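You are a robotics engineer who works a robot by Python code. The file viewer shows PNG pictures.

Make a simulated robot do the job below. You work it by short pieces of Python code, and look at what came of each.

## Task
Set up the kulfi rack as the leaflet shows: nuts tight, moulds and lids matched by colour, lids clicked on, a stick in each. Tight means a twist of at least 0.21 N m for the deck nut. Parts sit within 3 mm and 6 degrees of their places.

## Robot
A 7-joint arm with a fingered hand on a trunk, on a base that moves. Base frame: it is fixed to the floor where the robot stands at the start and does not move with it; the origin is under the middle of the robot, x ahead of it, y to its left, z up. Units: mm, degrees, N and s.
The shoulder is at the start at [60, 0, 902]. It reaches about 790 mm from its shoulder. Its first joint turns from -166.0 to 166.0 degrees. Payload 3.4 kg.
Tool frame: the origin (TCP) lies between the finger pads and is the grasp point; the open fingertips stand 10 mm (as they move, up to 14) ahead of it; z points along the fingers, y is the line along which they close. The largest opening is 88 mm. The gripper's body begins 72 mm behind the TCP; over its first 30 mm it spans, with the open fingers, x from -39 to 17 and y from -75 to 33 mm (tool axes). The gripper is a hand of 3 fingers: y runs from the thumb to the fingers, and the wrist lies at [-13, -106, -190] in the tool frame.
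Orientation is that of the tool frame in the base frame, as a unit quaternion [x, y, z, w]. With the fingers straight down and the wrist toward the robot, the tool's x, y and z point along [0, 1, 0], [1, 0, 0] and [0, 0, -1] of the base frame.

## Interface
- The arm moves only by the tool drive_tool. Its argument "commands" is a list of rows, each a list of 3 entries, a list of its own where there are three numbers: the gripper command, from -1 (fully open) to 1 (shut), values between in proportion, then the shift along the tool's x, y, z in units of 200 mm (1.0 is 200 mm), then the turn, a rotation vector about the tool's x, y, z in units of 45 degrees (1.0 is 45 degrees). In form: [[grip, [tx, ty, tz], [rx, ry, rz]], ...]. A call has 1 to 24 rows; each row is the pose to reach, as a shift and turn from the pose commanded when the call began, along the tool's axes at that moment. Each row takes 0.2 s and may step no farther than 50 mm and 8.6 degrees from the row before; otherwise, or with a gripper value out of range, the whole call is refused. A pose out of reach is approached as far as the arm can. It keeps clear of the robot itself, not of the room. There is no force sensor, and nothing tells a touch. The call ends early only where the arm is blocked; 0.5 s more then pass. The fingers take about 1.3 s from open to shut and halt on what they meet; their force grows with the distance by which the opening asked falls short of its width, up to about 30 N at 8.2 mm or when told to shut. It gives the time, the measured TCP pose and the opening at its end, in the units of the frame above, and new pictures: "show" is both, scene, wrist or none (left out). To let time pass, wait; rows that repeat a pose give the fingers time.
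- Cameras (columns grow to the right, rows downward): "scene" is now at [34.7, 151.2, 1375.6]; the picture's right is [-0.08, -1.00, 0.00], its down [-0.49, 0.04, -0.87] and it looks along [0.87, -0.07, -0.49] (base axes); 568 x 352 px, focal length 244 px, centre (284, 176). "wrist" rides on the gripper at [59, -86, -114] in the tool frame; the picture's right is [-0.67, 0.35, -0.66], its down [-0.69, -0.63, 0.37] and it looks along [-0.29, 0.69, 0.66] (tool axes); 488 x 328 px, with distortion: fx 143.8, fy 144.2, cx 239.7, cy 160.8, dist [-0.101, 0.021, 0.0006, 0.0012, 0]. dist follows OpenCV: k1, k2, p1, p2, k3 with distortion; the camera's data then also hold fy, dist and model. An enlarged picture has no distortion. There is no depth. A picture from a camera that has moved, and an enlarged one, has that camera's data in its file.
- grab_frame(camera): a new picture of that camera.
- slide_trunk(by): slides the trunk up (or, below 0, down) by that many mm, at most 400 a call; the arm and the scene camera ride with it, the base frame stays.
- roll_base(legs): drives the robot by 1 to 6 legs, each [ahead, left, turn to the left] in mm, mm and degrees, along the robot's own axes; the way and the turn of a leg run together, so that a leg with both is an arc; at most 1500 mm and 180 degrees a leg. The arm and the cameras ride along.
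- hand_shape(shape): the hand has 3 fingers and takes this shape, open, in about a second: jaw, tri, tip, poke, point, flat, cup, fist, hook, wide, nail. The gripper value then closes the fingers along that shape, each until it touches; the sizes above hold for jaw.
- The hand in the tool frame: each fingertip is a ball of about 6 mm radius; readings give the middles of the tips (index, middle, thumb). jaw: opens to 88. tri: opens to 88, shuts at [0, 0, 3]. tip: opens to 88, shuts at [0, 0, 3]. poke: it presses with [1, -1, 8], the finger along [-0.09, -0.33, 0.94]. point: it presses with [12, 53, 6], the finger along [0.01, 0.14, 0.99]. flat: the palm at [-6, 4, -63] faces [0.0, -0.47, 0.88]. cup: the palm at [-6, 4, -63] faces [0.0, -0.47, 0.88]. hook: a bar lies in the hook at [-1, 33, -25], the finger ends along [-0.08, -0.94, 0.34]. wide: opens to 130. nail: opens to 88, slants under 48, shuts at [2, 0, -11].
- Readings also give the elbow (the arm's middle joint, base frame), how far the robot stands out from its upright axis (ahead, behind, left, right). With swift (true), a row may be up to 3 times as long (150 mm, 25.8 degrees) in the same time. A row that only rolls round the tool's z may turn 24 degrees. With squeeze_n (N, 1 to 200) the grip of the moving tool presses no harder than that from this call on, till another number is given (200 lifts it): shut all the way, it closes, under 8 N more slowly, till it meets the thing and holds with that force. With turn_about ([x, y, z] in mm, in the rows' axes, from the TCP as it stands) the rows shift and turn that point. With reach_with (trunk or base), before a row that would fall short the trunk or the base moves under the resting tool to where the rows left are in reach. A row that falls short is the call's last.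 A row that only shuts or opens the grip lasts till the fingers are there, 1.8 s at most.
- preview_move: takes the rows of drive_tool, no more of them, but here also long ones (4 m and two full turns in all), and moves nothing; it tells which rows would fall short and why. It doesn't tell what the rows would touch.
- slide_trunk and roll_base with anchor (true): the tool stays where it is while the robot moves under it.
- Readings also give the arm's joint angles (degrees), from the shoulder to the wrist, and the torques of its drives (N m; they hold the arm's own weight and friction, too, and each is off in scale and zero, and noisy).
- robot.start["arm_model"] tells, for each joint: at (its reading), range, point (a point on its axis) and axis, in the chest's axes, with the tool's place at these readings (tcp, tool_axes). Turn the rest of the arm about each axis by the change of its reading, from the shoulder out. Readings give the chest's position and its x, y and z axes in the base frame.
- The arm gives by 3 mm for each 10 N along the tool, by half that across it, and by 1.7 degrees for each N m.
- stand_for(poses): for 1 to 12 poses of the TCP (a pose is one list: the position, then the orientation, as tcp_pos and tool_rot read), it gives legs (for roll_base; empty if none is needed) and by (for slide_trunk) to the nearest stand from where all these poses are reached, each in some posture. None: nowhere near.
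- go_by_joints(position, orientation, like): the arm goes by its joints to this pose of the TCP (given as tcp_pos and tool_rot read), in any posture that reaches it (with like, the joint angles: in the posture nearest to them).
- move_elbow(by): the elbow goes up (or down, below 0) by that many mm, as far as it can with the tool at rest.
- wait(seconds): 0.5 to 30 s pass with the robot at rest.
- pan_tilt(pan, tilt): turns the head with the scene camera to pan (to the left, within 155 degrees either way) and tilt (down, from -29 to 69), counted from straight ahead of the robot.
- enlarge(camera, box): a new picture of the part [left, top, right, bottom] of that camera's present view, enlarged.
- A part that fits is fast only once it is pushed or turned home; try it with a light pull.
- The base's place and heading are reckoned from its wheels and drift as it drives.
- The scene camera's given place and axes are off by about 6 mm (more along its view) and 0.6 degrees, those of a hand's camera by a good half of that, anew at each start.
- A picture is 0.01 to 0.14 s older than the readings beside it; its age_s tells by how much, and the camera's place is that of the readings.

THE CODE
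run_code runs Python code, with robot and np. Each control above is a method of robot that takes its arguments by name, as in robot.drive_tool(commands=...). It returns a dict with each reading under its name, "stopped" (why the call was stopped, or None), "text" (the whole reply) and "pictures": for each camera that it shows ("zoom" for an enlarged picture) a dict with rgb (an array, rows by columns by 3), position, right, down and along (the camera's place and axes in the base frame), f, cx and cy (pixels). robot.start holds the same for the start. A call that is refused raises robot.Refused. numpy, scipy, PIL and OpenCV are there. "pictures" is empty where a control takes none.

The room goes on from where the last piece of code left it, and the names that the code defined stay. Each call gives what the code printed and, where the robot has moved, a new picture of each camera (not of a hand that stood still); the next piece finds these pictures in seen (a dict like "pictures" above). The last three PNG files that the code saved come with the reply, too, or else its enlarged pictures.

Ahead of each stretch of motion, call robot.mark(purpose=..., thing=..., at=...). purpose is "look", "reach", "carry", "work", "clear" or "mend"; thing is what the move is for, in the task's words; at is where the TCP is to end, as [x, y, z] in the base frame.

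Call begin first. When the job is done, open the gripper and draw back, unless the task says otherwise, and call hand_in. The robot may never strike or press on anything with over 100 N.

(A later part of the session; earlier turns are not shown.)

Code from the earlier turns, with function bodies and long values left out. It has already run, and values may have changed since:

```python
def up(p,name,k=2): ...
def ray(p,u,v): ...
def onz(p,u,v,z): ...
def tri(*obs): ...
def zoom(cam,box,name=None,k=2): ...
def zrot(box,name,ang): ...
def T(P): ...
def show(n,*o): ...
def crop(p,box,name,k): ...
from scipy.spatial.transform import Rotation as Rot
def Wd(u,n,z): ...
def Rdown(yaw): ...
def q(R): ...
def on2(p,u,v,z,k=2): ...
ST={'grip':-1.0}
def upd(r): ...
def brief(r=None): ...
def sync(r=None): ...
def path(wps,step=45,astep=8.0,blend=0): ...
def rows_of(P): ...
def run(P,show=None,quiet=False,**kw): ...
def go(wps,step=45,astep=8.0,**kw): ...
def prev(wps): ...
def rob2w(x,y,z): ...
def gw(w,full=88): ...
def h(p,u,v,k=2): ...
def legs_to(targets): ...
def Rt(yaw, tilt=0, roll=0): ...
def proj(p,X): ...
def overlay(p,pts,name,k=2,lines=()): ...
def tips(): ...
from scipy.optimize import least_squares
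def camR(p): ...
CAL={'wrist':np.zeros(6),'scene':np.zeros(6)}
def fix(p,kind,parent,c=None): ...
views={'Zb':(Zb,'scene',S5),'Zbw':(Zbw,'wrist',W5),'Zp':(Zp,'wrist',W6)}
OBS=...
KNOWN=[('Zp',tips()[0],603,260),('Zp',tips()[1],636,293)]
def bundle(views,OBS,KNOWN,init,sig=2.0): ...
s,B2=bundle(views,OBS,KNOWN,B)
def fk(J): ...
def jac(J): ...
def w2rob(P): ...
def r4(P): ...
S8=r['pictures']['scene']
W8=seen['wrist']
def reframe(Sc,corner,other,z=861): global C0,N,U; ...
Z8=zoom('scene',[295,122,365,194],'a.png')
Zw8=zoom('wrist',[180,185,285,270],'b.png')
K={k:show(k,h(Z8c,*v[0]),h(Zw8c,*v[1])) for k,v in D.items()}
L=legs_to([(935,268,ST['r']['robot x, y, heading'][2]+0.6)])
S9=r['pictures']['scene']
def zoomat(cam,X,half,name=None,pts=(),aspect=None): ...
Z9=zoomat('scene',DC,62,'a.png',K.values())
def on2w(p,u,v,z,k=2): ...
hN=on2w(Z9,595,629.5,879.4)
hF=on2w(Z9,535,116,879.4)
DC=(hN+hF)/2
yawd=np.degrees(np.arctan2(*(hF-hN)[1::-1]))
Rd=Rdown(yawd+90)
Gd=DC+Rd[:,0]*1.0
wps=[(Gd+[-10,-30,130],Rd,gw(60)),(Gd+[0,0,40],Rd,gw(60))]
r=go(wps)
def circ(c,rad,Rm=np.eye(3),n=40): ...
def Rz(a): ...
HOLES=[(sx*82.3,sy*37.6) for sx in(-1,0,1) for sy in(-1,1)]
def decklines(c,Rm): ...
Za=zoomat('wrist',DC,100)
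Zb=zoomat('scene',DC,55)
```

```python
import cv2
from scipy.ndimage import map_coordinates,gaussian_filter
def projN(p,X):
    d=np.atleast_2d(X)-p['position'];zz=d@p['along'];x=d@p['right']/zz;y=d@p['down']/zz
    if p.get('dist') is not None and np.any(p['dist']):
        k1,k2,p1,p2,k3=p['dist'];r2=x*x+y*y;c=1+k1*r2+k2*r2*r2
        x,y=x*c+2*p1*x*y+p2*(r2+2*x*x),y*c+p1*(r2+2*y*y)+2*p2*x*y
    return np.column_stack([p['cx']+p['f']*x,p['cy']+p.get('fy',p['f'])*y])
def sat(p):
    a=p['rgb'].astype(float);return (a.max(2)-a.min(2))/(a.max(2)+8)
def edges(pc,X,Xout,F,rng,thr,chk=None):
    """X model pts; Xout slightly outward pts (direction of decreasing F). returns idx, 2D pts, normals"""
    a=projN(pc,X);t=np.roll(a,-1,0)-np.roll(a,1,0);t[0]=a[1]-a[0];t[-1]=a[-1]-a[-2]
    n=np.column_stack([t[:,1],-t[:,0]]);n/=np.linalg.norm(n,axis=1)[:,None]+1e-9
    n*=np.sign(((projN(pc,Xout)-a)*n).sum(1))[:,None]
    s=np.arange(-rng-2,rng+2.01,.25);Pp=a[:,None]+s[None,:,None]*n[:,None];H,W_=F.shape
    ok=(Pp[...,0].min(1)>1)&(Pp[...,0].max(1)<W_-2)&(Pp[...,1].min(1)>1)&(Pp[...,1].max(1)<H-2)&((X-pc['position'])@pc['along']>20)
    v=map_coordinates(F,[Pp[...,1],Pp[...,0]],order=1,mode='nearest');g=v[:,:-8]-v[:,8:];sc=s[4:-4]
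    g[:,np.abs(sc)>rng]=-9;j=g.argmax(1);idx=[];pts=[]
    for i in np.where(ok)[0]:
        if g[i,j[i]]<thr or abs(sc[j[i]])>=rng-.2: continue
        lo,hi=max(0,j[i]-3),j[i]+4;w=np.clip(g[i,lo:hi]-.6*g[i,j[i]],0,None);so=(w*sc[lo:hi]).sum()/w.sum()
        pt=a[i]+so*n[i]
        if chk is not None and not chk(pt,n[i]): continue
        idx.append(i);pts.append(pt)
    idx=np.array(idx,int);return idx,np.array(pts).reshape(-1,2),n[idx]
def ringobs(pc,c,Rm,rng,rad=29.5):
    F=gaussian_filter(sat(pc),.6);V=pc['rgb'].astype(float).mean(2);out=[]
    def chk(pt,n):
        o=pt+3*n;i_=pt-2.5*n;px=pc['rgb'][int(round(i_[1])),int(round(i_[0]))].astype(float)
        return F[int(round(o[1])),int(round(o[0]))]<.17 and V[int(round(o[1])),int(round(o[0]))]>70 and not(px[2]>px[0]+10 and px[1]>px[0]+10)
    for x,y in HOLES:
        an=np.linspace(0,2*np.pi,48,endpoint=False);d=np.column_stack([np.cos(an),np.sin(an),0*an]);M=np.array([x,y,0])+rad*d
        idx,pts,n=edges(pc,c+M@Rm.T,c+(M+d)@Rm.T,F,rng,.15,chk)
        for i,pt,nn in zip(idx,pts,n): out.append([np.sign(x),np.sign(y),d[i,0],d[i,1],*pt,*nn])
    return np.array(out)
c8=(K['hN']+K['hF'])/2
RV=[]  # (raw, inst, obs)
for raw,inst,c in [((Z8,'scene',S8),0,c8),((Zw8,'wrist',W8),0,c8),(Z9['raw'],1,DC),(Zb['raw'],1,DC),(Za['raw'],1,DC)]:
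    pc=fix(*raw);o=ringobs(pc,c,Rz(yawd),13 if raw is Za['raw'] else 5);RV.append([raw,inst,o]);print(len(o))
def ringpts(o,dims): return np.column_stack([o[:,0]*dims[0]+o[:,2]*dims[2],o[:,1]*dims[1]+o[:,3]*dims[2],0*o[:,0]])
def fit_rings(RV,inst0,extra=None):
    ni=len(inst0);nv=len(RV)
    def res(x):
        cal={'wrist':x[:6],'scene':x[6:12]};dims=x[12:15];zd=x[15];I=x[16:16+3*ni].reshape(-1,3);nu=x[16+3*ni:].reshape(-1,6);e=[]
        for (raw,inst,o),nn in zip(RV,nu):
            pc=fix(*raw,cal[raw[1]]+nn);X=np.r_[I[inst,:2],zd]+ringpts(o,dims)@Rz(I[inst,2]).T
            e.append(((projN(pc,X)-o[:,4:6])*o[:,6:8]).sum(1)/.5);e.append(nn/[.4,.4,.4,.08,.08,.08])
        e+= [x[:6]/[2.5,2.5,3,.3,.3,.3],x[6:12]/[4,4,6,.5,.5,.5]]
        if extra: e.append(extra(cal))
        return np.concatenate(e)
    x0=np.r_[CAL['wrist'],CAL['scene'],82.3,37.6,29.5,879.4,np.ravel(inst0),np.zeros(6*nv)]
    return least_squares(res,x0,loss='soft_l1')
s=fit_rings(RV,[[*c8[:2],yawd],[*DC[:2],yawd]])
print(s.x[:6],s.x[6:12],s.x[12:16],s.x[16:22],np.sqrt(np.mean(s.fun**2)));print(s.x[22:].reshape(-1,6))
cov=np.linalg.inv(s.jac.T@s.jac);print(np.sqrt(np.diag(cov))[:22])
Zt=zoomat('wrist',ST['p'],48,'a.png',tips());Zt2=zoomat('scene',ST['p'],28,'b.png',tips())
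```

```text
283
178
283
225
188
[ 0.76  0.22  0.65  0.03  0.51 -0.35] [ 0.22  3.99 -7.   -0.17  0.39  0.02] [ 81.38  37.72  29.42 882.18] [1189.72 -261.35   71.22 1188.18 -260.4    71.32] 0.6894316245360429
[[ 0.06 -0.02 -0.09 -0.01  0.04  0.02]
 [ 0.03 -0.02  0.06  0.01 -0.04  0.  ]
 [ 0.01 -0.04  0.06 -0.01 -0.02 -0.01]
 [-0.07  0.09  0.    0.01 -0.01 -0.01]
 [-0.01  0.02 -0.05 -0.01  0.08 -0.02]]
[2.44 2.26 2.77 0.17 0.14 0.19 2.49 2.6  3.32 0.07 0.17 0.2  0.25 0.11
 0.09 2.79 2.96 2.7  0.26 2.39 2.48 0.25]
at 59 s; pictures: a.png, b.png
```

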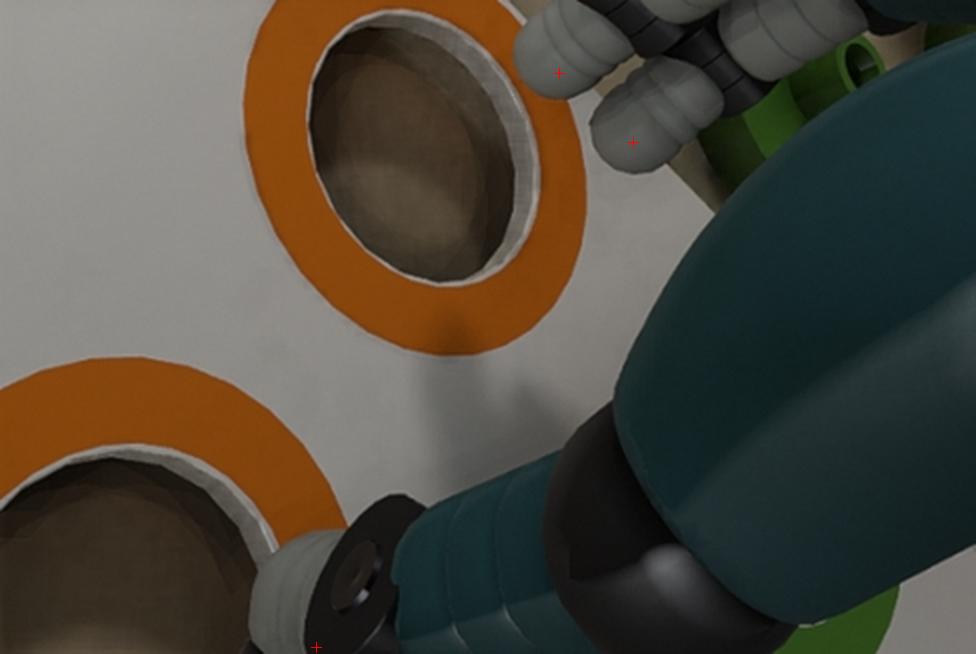

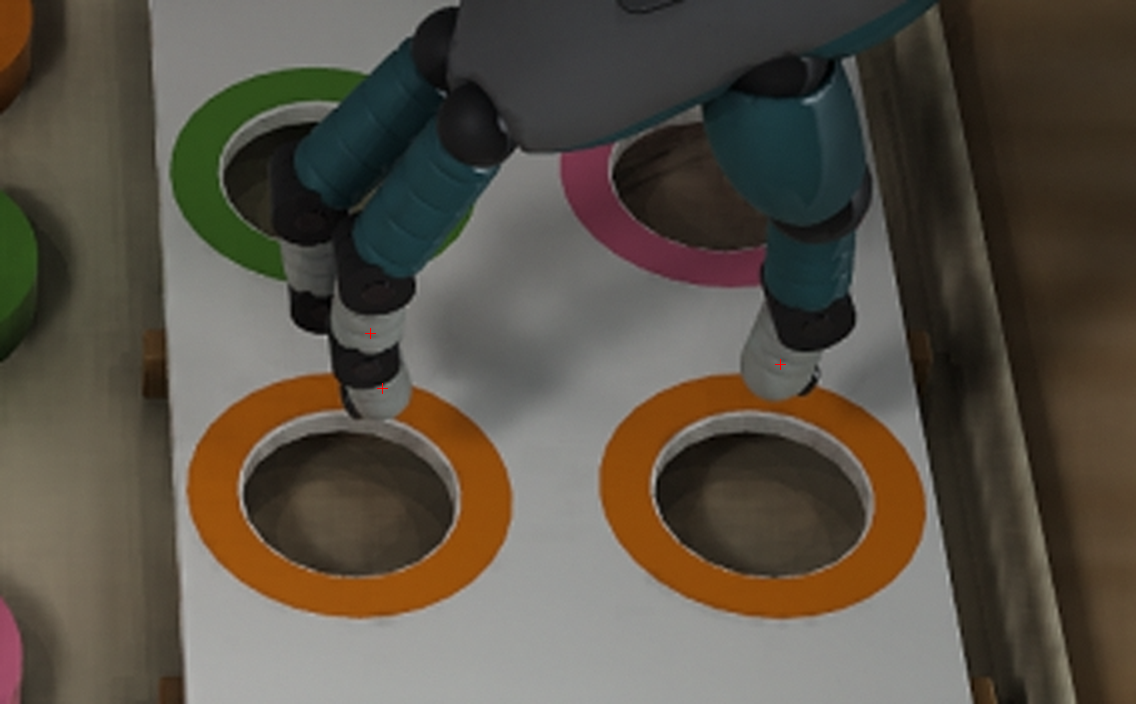

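```python
PAR={};BLK=[]
def addpar(n,v): PAR[n]=np.array(v,float).ravel()
addpar('wrist',s.x[:6]);addpar('scene',s.x[6:12]);addpar('ddims',s.x[12:15]);addpar('zd',s.x[15]);addpar('d0',s.x[16:19]);addpar('d1',s.x[19:22])
BLK.append((['wrist'],lambda a:a/[2.5,2.5,3,.3,.3,.3]));BLK.append((['scene'],lambda a:a/[4,4,6,.5,.5,.5]))
def viewpar(raw):
    n='v%s_%s'%(raw[1],'_'.join('%.0f'%x for x in raw[2]['position']))
    if n not in PAR: addpar(n,np.zeros(6));BLK.append(([n],lambda a:a/[.4,.4,.4,.08,.08,.08]))
    return n
def add_ring(raw,inst,o,zname='zd'):
    BLK.append(([raw[1],viewpar(raw),'ddims',zname,inst],lambda c,v,dims,zd,I:((projN(fix(*raw,c+v),np.r_[I[:2],zd]+ringpts(o,dims)@Rz(I[2]).T)-o[:,4:6])*o[:,6:8]).sum(1)/.8))
def add_known(raw,X,u,v,sig=3):
    BLK.append(([raw[1],viewpar(raw)],lambda c,vv:((proj(fix(*raw,c+vv),X)+.5)*2-.5-[u,v])/sig))
def add_pt(raw,name,u,v,sig=2):
    BLK.append(([raw[1],viewpar(raw),name],lambda c,vv,X:((proj(fix(*raw,c+vv),X)+.5)*2-.5-[u,v])/sig))
from scipy.sparse import lil_matrix
def solve(free=None,blocks=None,iters=12):
    blocks=blocks or BLK;names=free or list(PAR);off={};n=0
    for k in names: off[k]=n;n+=len(PAR[k])
    blocks=[b for b in blocks if any(k in off for k in b[0])]
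    for it in range(iters):
        Hh=np.zeros((n,n));g=np.zeros(n);tot=0;cnt=0
        for ks,f in blocks:
            a=[PAR[k] for k in ks];e=np.atleast_1d(f(*a));cols=[];Jl=[]
            for i,k in enumerate(ks):
                if k not in off: continue
                for j in range(len(a[i])):
                    b=list(a);b[i]=a[i].copy();b[i][j]+=1e-3;Jl.append((np.atleast_1d(f(*b))-e)/1e-3);cols.append(off[k]+j)
            Jm=np.array(Jl).T;w=1/(1+(e/2.0)**2)**(.5 if it<4 else 1);Hh[np.ix_(cols,cols)]+=Jm.T@(Jm*w[:,None]);g[cols]+=Jm.T@(w*e);tot+=(w*e*e).sum();cnt+=len(e)
        dx=-np.linalg.solve(Hh+1e-6*np.eye(n),g)
        for k in names: PAR[k]=PAR[k]+dx[off[k]:off[k]+len(PAR[k])]
        if np.abs(dx).max()<2e-3 and it>4: break
    CAL['wrist']=PAR['wrist'].copy();CAL['scene']=PAR['scene'].copy()
    sd=np.sqrt(np.diag(np.linalg.inv(Hh+1e-6*np.eye(n))));return np.sqrt(tot/cnt),{k:sd[off[k]:off[k]+len(PAR[k])] for k in names}
for raw,inst,o in RV: add_ring(raw,'d%d'%inst,o)
for k,v in B2.items(): addpar('b_'+k,v)
for vn,n,u,v in OBS: add_pt(views[vn],'b_'+n,u,v)
for vn,X,u,v in KNOWN: add_known(views[vn],X,u,v,4)
tp=tips()
add_known(Zt['raw'],tp[0],556,57,4);add_known(Zt['raw'],tp[1],633,130,4);add_known(Zt2['raw'],tp[0],379,387,3);add_known(Zt2['raw'],tp[2],776,366,3)
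rms,sd=solve();print(rms)
for k in ('wrist','scene','ddims','zd','d1','b_studN','b_studF','b_postNL','b_postFR','b_plateNL','b_plateFR'): print(k,PAR[k],sd[k])
```

```text
0.2745081968962502
wrist [ 1.9  -0.63  1.5   0.05  0.43 -0.45] [0.5  0.61 0.75 0.13 0.1  0.12]
scene [-0.26  4.12 -7.77 -0.14  0.32 -0.05] [1.79 1.26 2.37 0.08 0.12 0.14]
ddims [81.51 37.77 29.45] [0.23 0.11 0.08]
zd [882.22] [0.5]
d1 [1187.19 -259.38   71.41] [0.29 0.41 0.16]
b_studN [545.79  60.98 943.53] [1.35 0.73 1.18]
b_studF [819.78  50.33 945.55] [2.85 1.3  1.84]
b_postNL [540.6  114.91 924.63] [1.59 0.68 1.43]
b_postFR [827.13  -4.59 923.08] [4.59 1.42 3.44]
b_plateNL [531.94 125.81 862.43] [1.71 0.75 2.09]
b_plateFR [832.66 -14.36 865.53] [3.58 1.47 2.66]
at 59 s; pictures: none, as the robot has not moved
```

```python
def rebase():
    # treat the commanded pose as being where the tool is measured (absorbs steady offsets)
    sync()
print(ST['cp'],ST['p'],Rot.from_matrix(ST['cR'].T@ST['R']).as_rotvec(degrees=True))
rebase()
DC=np.r_[PAR['d1'][:2],PAR['zd']];yawd=PAR['d1'][2];Rd=Rdown(yawd+90);Gd=DC+Rd[:,0]*1.0;Gd[2]=878.5
go([(Gd+[0,0,14],Rd,None,20),(Gd,Rd,None,10)])
Za=zoomat('wrist',DC,75,'a.png',tips())
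r=go([(None,None,1.0)],squeeze_n=20);print(r['fingertips'])
Za=zoomat('wrist',DC,75,'b.png',tips())
```

```text
[1187.81 -257.94  915.  ] [1187.7 -257.8  917.7] [ 0.11 -0.35  0.21]
t 60.7 tcp [1187.6, -261.0, 878.4] tab [ 904.68 -334.49  878.4 ] w 61.2 stop None J [4.3, 77.1, -10.3, 33.5, -132.5, -80.3, 69.8]
["joints allow a turn about the tool's z of: [110.0, 0.0]"]
t 62.9 tcp [1187.1, -260.5, 878.1] tab [ 904.04 -334.8   878.1 ] w 18.4 stop None J [4.3, 77.3, -10.2, 33.2, -132.5, -80.3, 69.9]
["joints allow a turn about the tool's z of: [110.0, 0.0]"]
[[5.8, 8.7, 1.5], [-9.7, 6.5, 0.0], [0.7, -5.2, -2.6]]
at 63 s; pictures: scene, wrist, a.png, b.png
```

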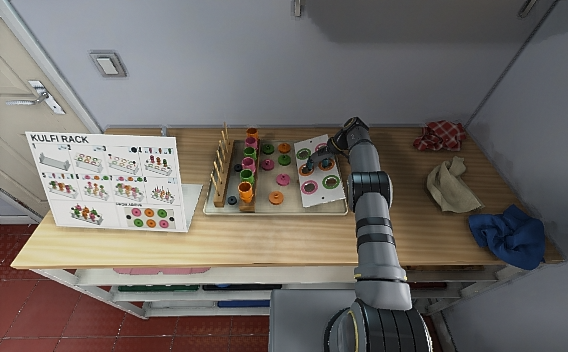

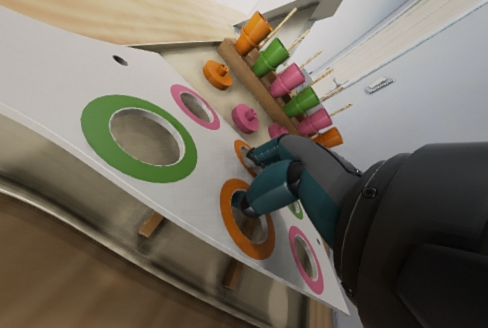

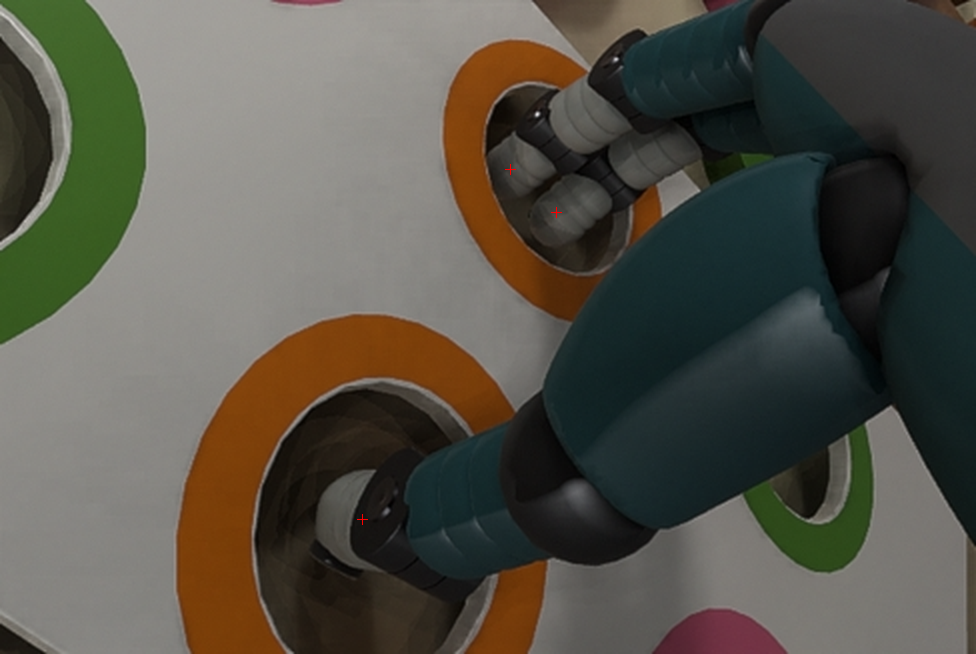

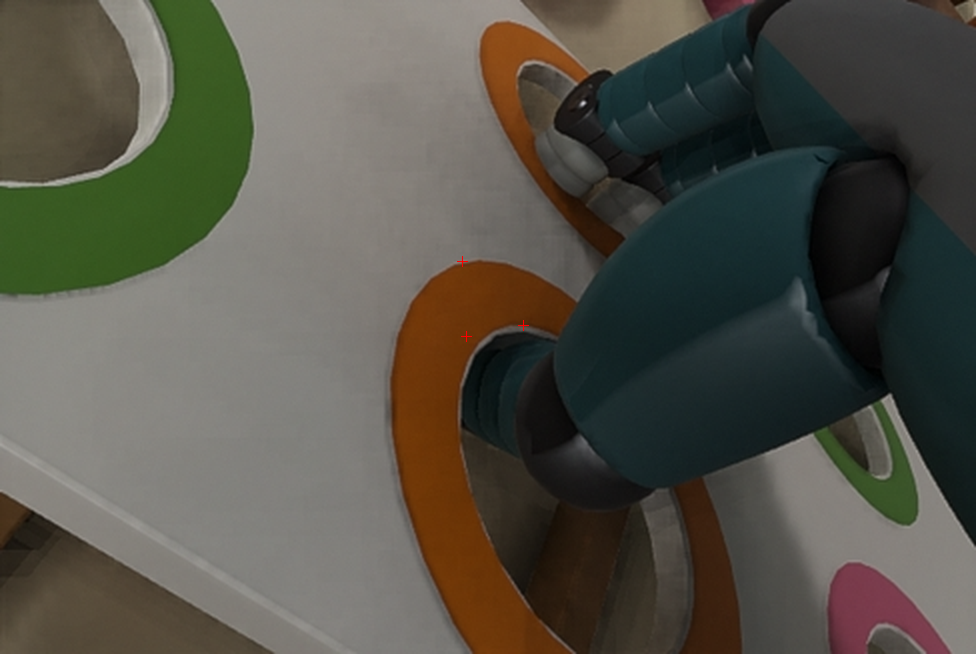

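```python
Zs=zoomat('scene',DC,62,'a.png',tips());Zw=zoomat('wrist',DC,170,'b.png',tips())
```

```text
at 63 s; pictures: a.png, b.png
```

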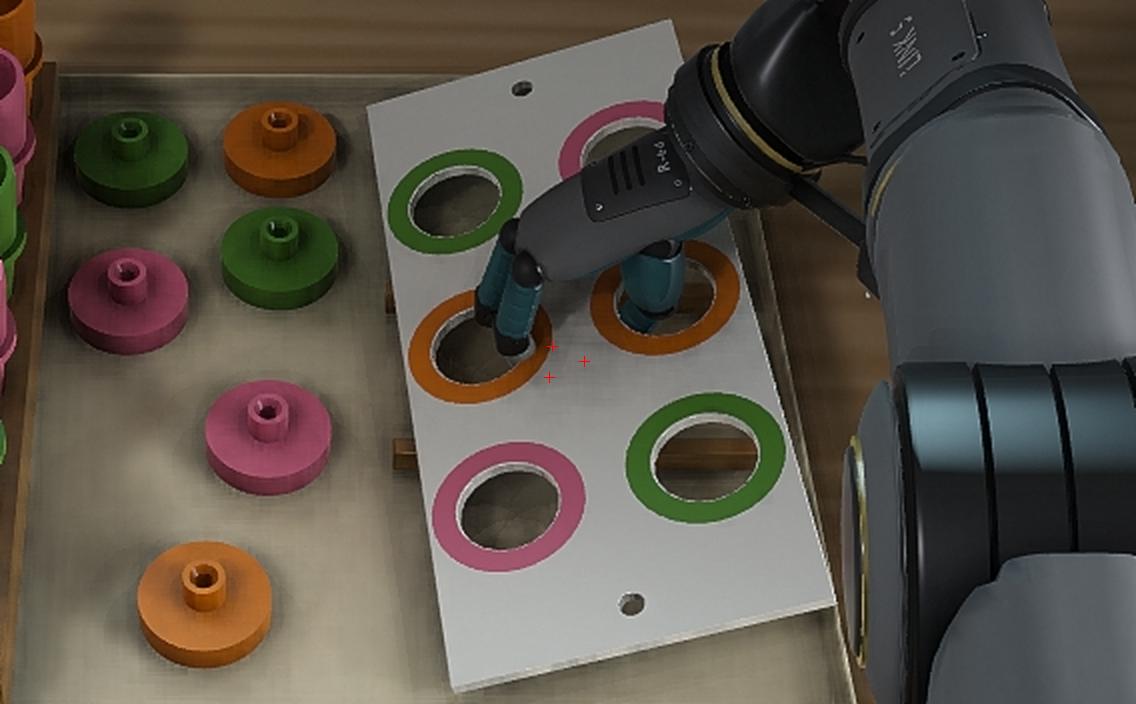

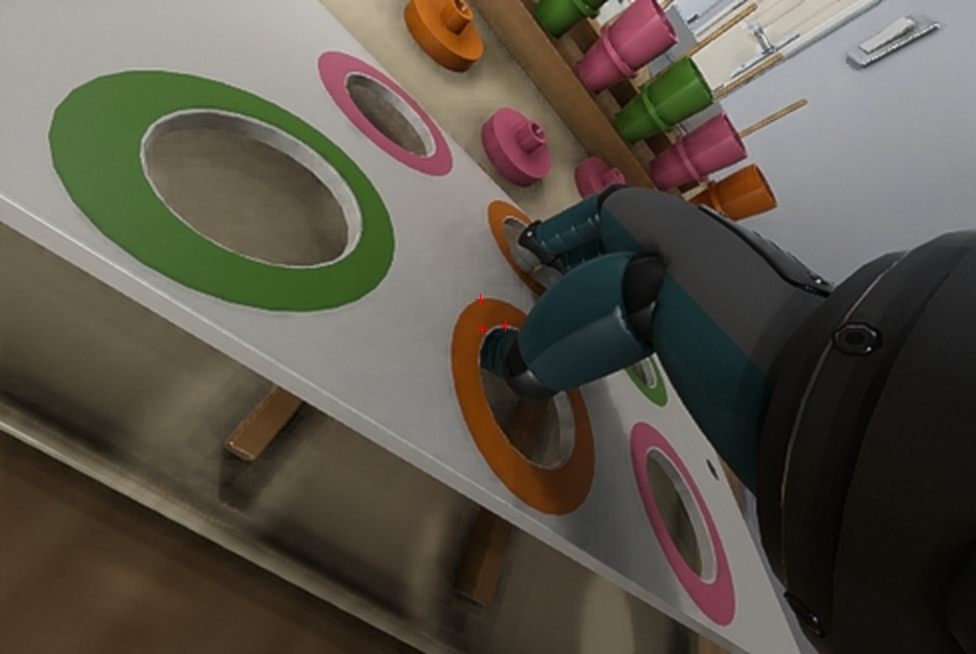

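```python
def fit_deck6(pcs,c,Rm,rngs=(8,4,2)):
    dims=PAR['ddims']
    for rng in rngs:
        O=[ringobs(pc,c,Rm,rng,dims[2]) for pc in pcs]
        def res(x):
            Rr=Rm@Rot.from_rotvec(np.radians(x[3:])).as_matrix()
            return np.concatenate([((projN(pc,c+x[:3]+ringpts(o,dims)@Rr.T)-o[:,4:6])*o[:,6:8]).sum(1) for pc,o in zip(pcs,O) if len(o)])
        s=least_squares(res,np.zeros(6),loss='soft_l1',f_scale=.5);c=c+s.x[:3];Rm=Rm@Rot.from_rotvec(np.radians(s.x[3:])).as_matrix()
    print('n',[len(o) for o in O],'rms',np.sqrt(np.mean(s.fun**2)),'c',c,'ypr',Rot.from_matrix(Rm).as_euler('ZYX',degrees=True));return c,Rm
HOLES=[(sx*81.5,sy*37.77) for sx in(-1,0,1) for sy in(-1,1)]
def fit_pts(obs,c,Rm):
    def res(x):
        Rr=Rm@Rot.from_rotvec(np.radians(x[3:])).as_matrix()
        return np.concatenate([(proj(pc,c+x[:3]+Rr@np.array(M,float))+.5)*2-.5-[u,v] for pc,M,u,v in obs])
    s=least_squares(res,np.zeros(6));print('pts rms',np.sqrt(np.mean(s.fun**2)));return c+s.x[:3],Rm@Rot.from_rotvec(np.radians(s.x[3:])).as_matrix()
c,Rm=fit_pts([(Zs,(-136,0,0),632,604),(Zs,(136,0,0),522,89),(Zs,(-153,69,0),454,686),(Zs,(-153,-69,0),835,600),(Zs,(153,69,0),367,106),(Zs,(153,-69,0),670,19),(Zw,(136,0,0),713,469)],DC,Rz(yawd))
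c,Rm=fit_deck6([Zs,Zw],c,Rm)
print('in tool',ST['R'].T@(c-ST['p']))
cT=ST['R'].T@(c-ST['p']);RT=ST['R'].T@Rm
Rlev=Rz(yawd)@RT.T;print(Rot.from_matrix(Rd.T@Rlev).as_rotvec(degrees=True))
prev([(ST['p']+[0,0,30],None),(ST['p']+[-15,-45,90],Rlev)])
```

```text
pts rms 0.5439391203675842
n [218, 200] rms 0.32654906256070904 c [1185.3  -257.84  902.67] ypr [ 75.39   0.05 -18.09]
in tool [ -1.85   2.57 -24.57]
[-18.14   0.8    3.72]
every row is in reach
fingertips at the last pose, as now bent (base frame): [[1163.0, -307.0, 969.0], [1171.0, -295.0, 969.0], [1177.0, -308.0, 967.0]]
at 63 s; pictures: scene, wrist
```

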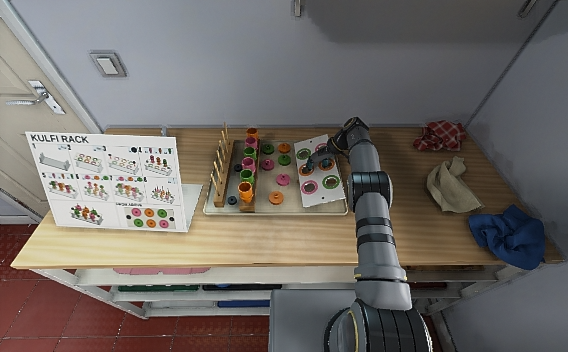

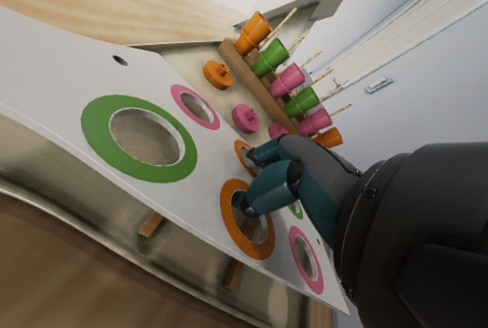

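```python
robot.mark(purpose='carry',thing='deck',at=(ST['p']+[0,0,30]).tolist())
r=go([(ST['cp']+[0,0,30],None,None,10)]);print(r['fingertips'],r['joint torques'])
def deck_in_hand(show=True,rngs=(8,4,2)):
    global cT,RT
    c=ST['p']+ST['R']@cT;Rm=ST['R']@RT
    Zs=zoomat('scene',c,70);Zw=zoomat('wrist',c,170)
    c,Rm=fit_deck6([Zs,Zw],c,Rm,rngs);cT=ST['R'].T@(c-ST['p']);RT=ST['R'].T@Rm;print('in tool',cT)
    if show: overlay(Zs,tips(),'a.png',lines=decklines(c,Rm));overlay(Zw,tips(),'b.png',lines=decklines(c,Rm))
    return c,Rm
c,Rm=deck_in_hand()
```

```text
t 64.1 tcp [1186.9, -260.2, 907.5] tab [ 903.76 -335.02  907.5 ] w 4.9 stop None J [3.8, 73.1, -11.0, 35.5, -132.4, -82.0, 70.9]
["joints allow a turn about the tool's z of: [110.0, 0.0]"]
[[5.4, 3.9, 0.8], [-9.5, -0.6, -0.2], [0.4, -2.1, -1.5]] [0.15, -14.53, -0.1, -5.42, 0.36, -0.35, -0.03]
n [193, 19] rms 0.43466546444402626 c [1192.01 -251.3   932.24] ypr [ 73.04   4.46 -38.81]
in tool [ -9.99  -2.05 -24.76]
at 64 s; pictures: scene, wrist, a.png, b.png
```

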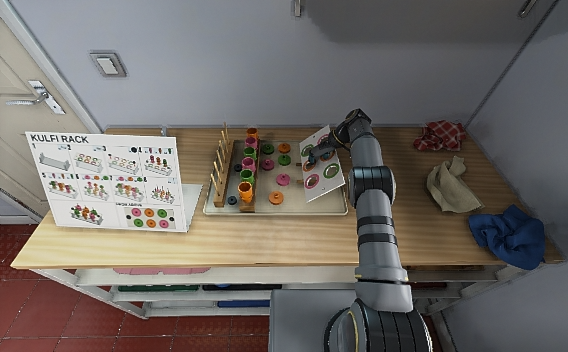

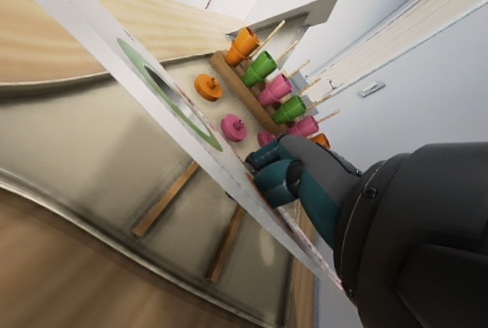

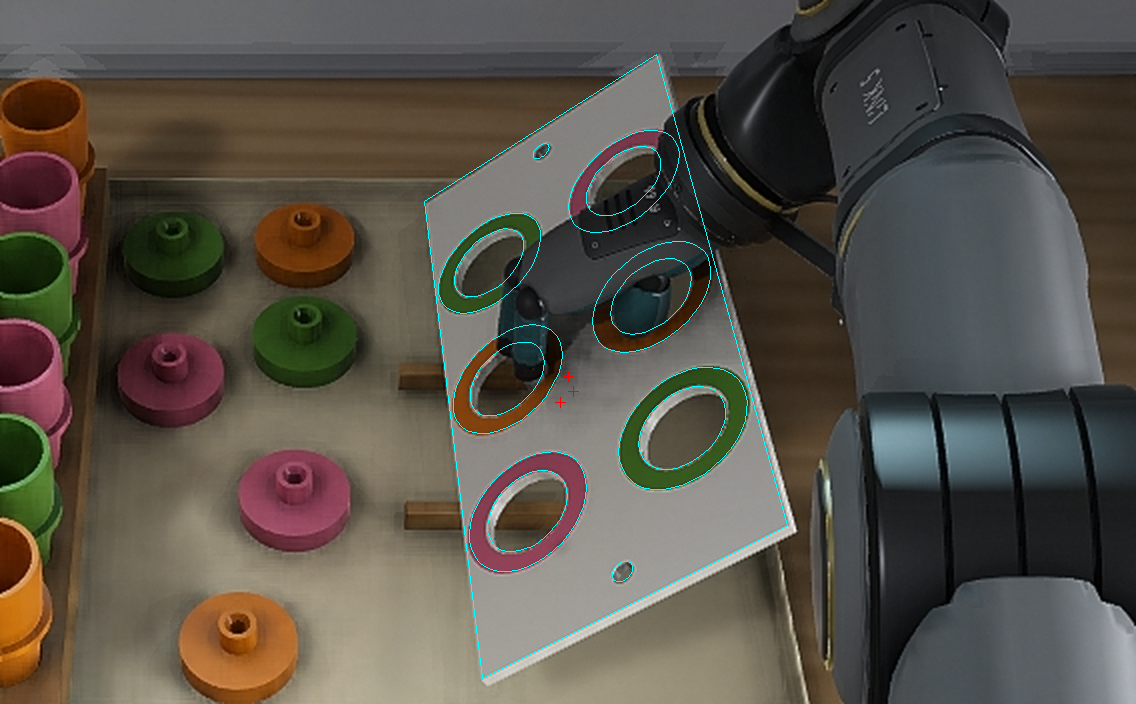

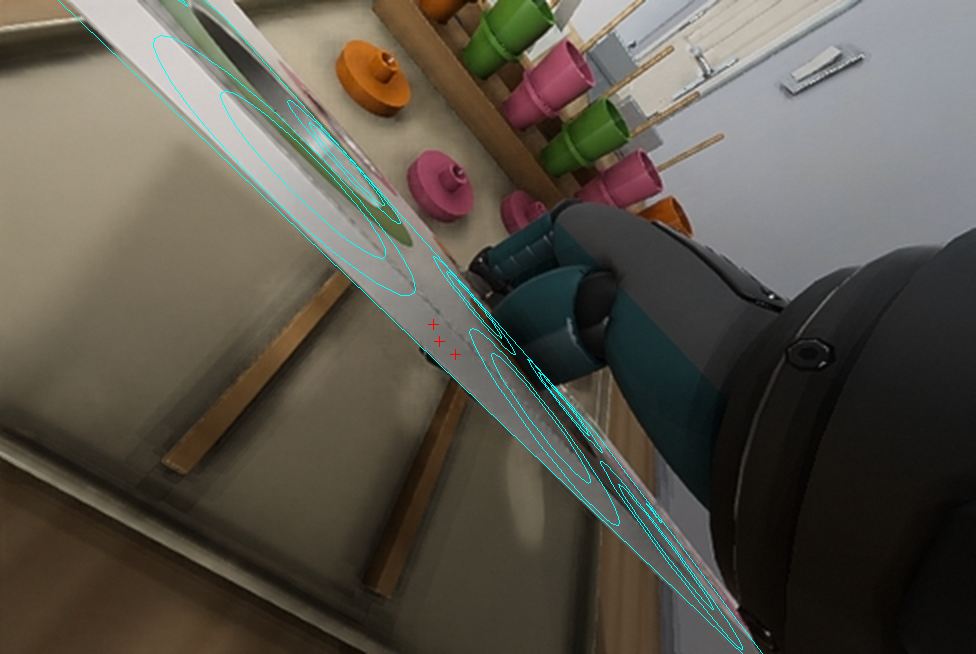

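```python
robot.mark(purpose='mend',thing='deck',at=Gd.tolist())
r=go([(Gd+[0,0,22],Rd,gw(6),8),(Gd+[0,0,12],Rd,gw(12),10),(Gd+[0,0,5],Rd,gw(17),10),(Gd,Rd,gw(22),10)]+[(Gd,Rd,gw(w)) for w in (26,30,34,38,42,47,53,60,60)])
print(r['fingertips'])
cT=ST['R'].T@(DC-ST['p']);RT=ST['R'].T@Rz(yawd)
c,Rm=deck_in_hand(rngs=(12,8,4,2))
```

```text
t 68.8 tcp [1187.2, -260.2, 877.4] tab [ 904.04 -335.12  877.4 ] w 59.0 stop None J [4.0, 77.8, -11.2, 32.4, -131.7, -80.7, 70.0]
["joints allow a turn about the tool's z of: [110.0, 0.0]"]
[[5.4, 36.4, 3.7], [-8.8, 36.1, 2.9], [-0.2, -36.6, 2.0]]
n [211, 226] rms 0.3286285714755008 c [1187.5  -258.36  881.21] ypr [70.59  0.08  0.21]
in tool [-1.83  0.29 -3.81]
at 69 s; pictures: scene, wrist, a.png, b.png
```

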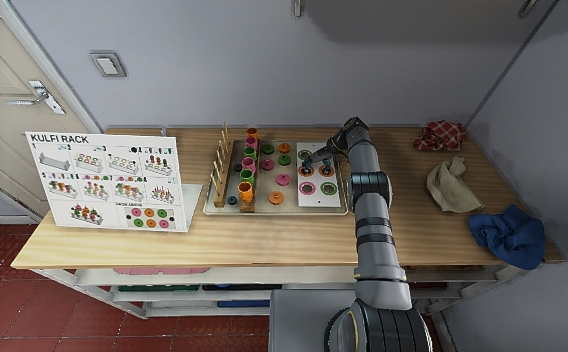

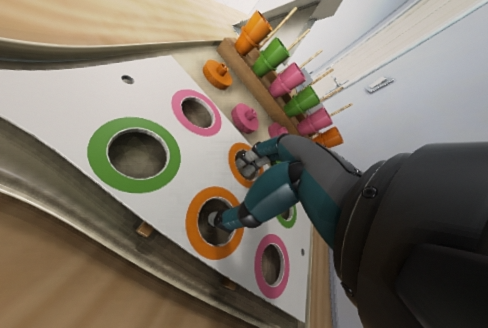

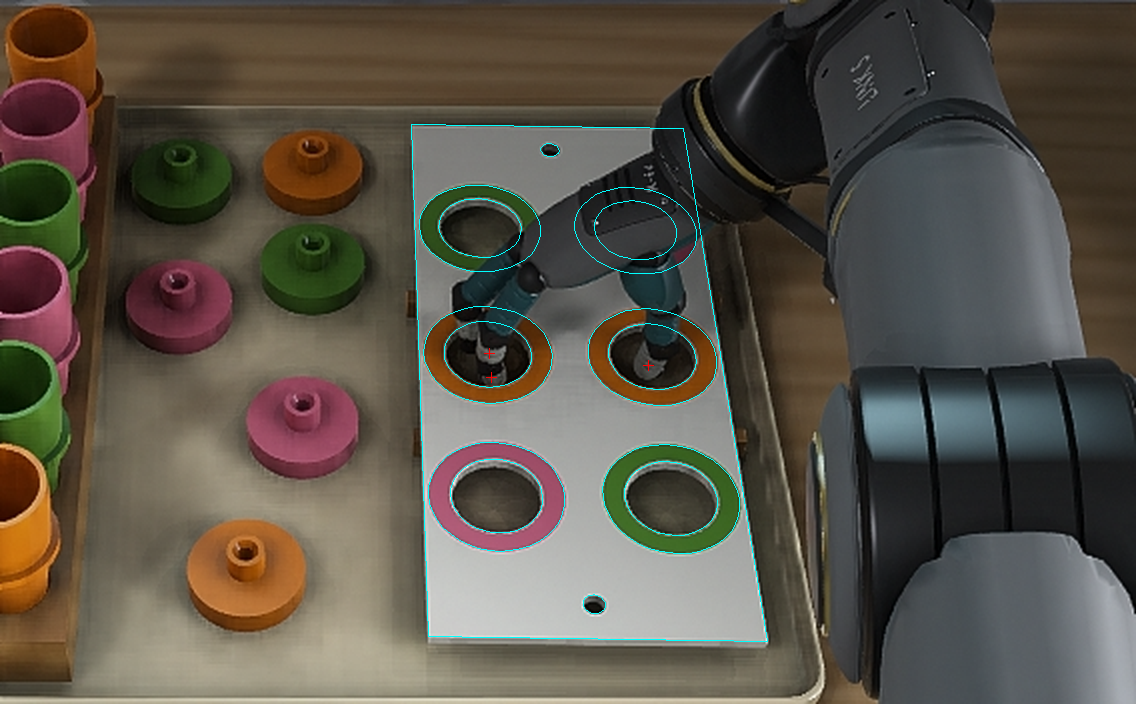

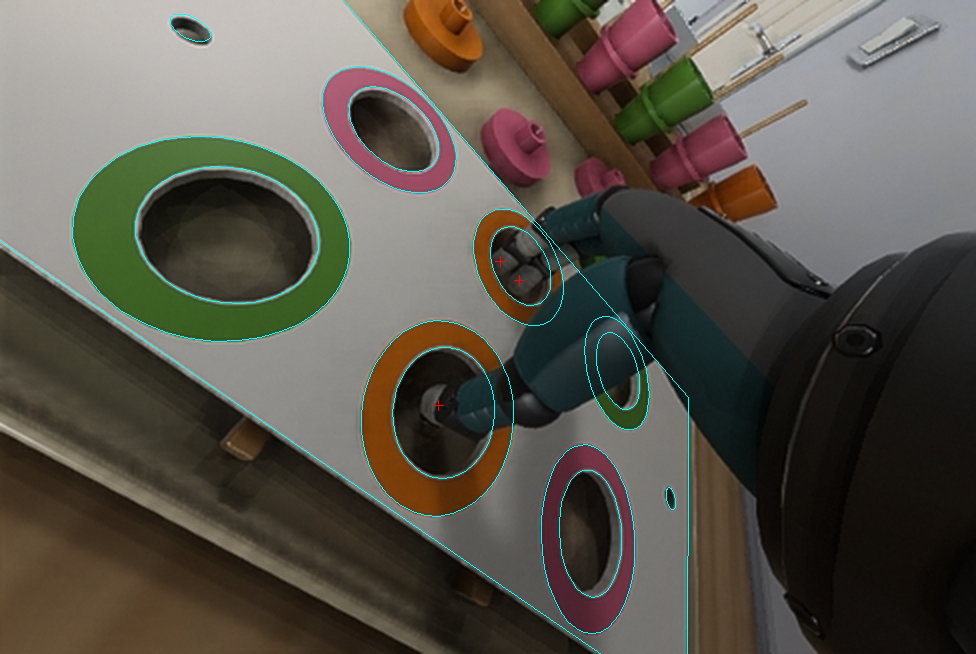

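```python
hc=c+Rm@[81.5,-37.77,0]
Zw=zoomat('wrist',hc,48);overlay(Zw,[],'a.png',lines=[circ(hc-[0,0,d],20,Rm) for d in (0,3,6)])
hc=c+Rm@[-137,0,0]
Zs=zoomat('scene',hc,28);overlay(Zs,[],'b.png',lines=[[c+Rm@[-154.5,y,-d] for y in(-30,30)] for d in (0,3,6)]+[circ(hc,4.65,Rm)])
```

```text
at 69 s; pictures: a.png, b.png
```

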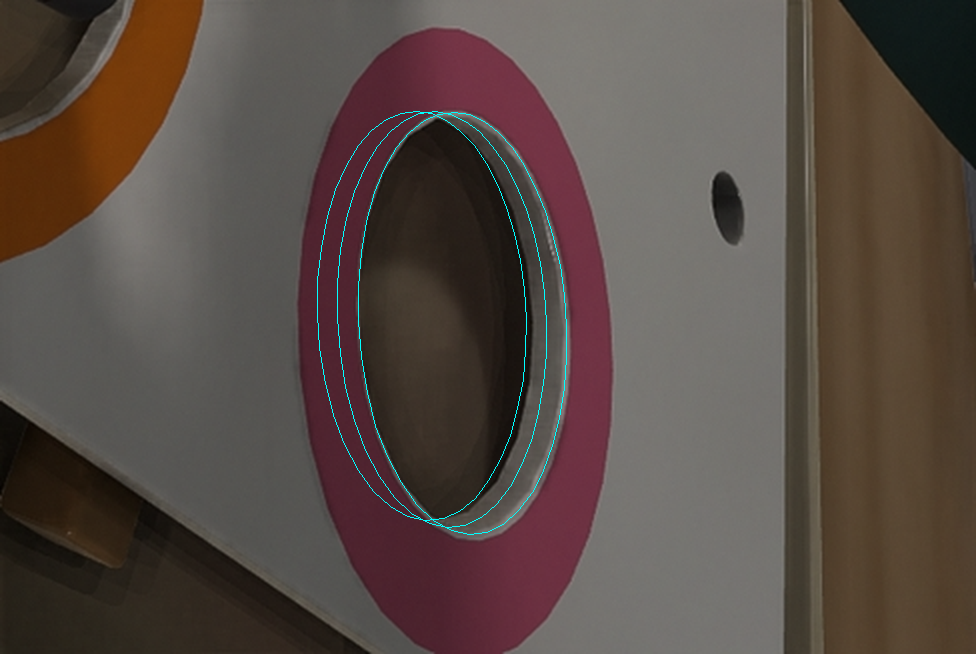

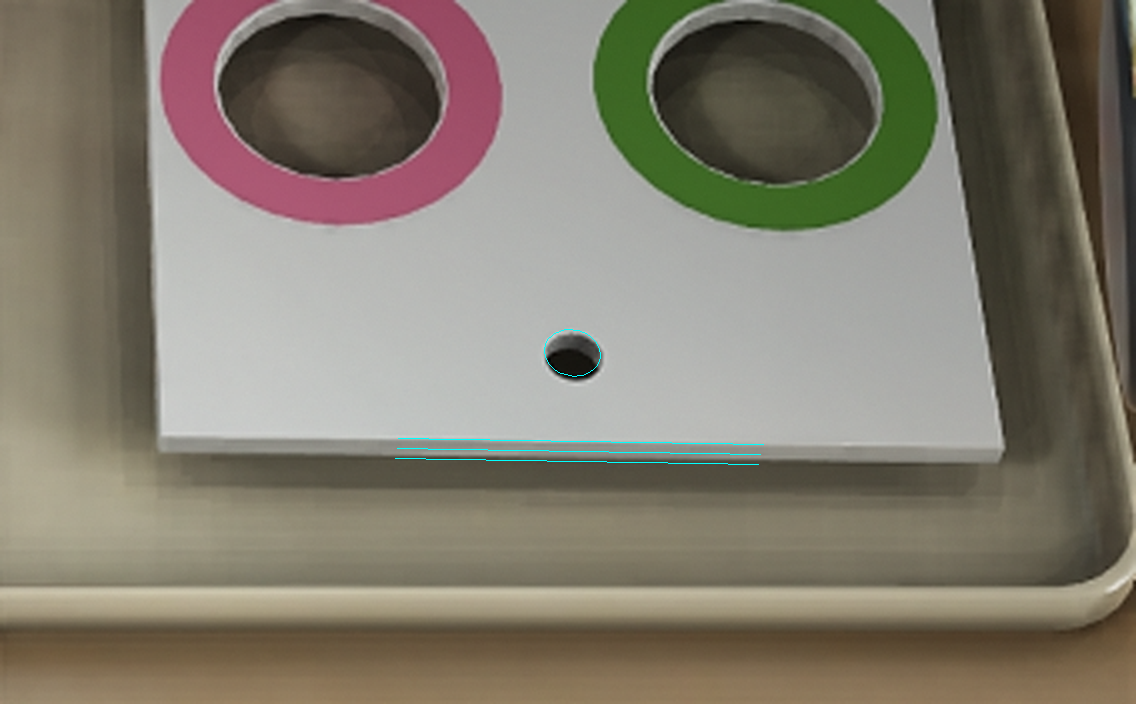

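```python
rebase()
yawd=70.6;Rd=Rdown(yawd+90);Gd=c+Rd[:,0]*1.2;Gd[2]=ST['p'][2]+4.0
robot.mark(purpose='reach',thing='deck',at=Gd.tolist())
go([(Gd,Rd,gw(50)),(Gd,Rd,gw(46))])
r=go([(None,None,1.0)],squeeze_n=7);print(r['fingertips'])
cT=ST['R'].T@(c-ST['p']);RT=ST['R'].T@Rm
c,Rm=deck_in_hand(rngs=(12,8,4,2))
```

```text
t 70.0 tcp [1186.5, -260.6, 881.2] tab [ 903.51 -334.52  881.2 ] w 45.4 stop None J [3.7, 75.9, -11.3, 35.1, -131.4, -79.6, 70.1]
["joints allow a turn about the tool's z of: [110.0, 0.0]"]
t 71.2 tcp [1186.8, -260.6, 881.1] tab [ 903.79 -334.61  881.1 ] w 32.2 stop None J [3.7, 75.9, -11.3, 35.1, -131.4, -79.6, 70.1]
["joints allow a turn about the tool's z of: [110.0, 0.0]"]
[[4.7, 20.8, 3.5], [-9.4, 21.6, 3.2], [0.2, -22.6, 1.9]]
n [210, 227] rms 0.5020629173103969 c [1187.35 -259.01  882.05] ypr [70.58  0.22  0.27]
in tool [-1.68  0.01 -0.95]
at 71 s; pictures: scene, wrist, a.png, b.png
```

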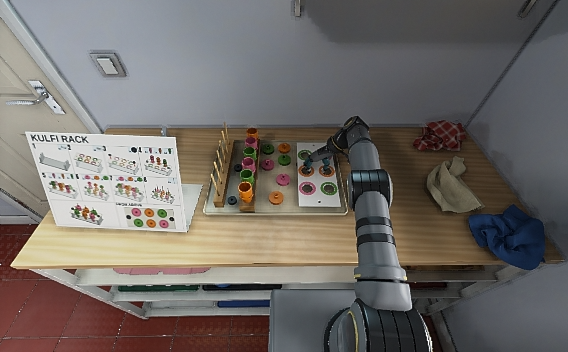

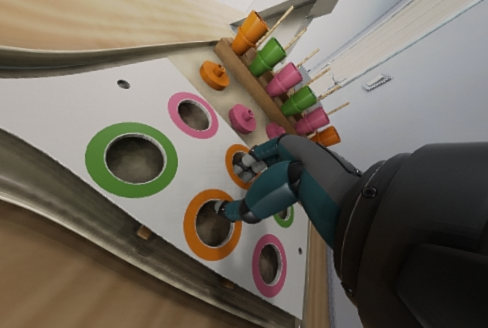

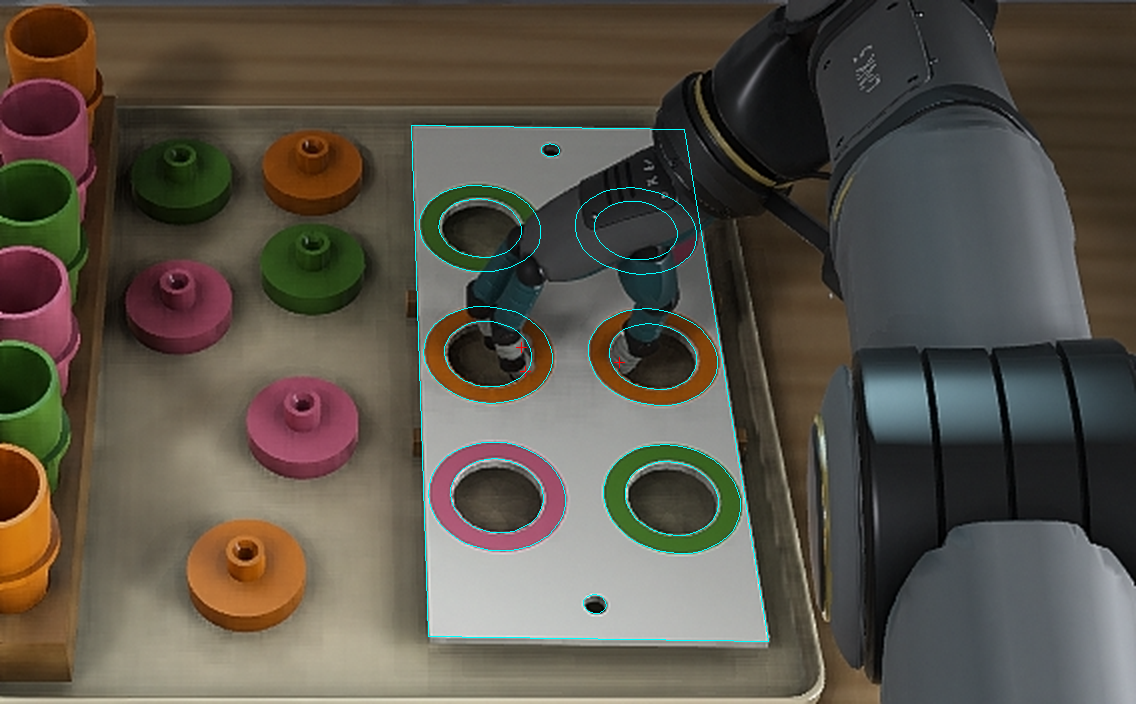

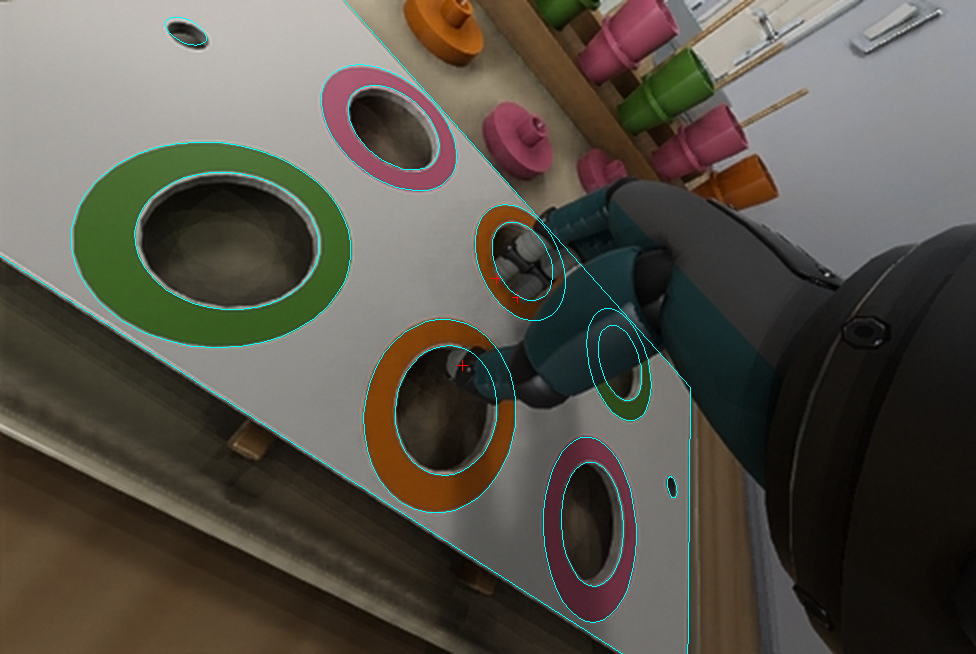

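```python
robot.mark(purpose='carry',thing='deck',at=(ST['p']+[0,0,25]).tolist())
r=go([(ST['cp']+[0,0,25],None,None,7)],squeeze_n=10);print(r['fingertips'],r['joint torques'])
c,Rm=deck_in_hand(rngs=(12,8,4,2))
```

```text
t 72.6 tcp [1187.3, -259.2, 906.2] tab [ 903.82 -336.1   906.2 ] w 31.0 stop None J [5.0, 72.6, -7.0, 36.5, -135.9, -80.1, 72.0]
["joints allow a turn about the tool's z of: [110.0, 0.0]"]
[[4.7, 20.8, 3.5], [-10.0, 20.7, 3.1], [0.2, -22.6, 1.9]] [-0.13, -14.05, 0.62, -6.01, 0.4, -0.27, 0.08]
n [206, 224] rms 0.764060429877177 c [1187.17 -258.98  905.98] ypr [70.3   1.68  0.29]
in tool [-0.16  0.2   0.22]
at 73 s; pictures: scene, wrist, a.png, b.png
```

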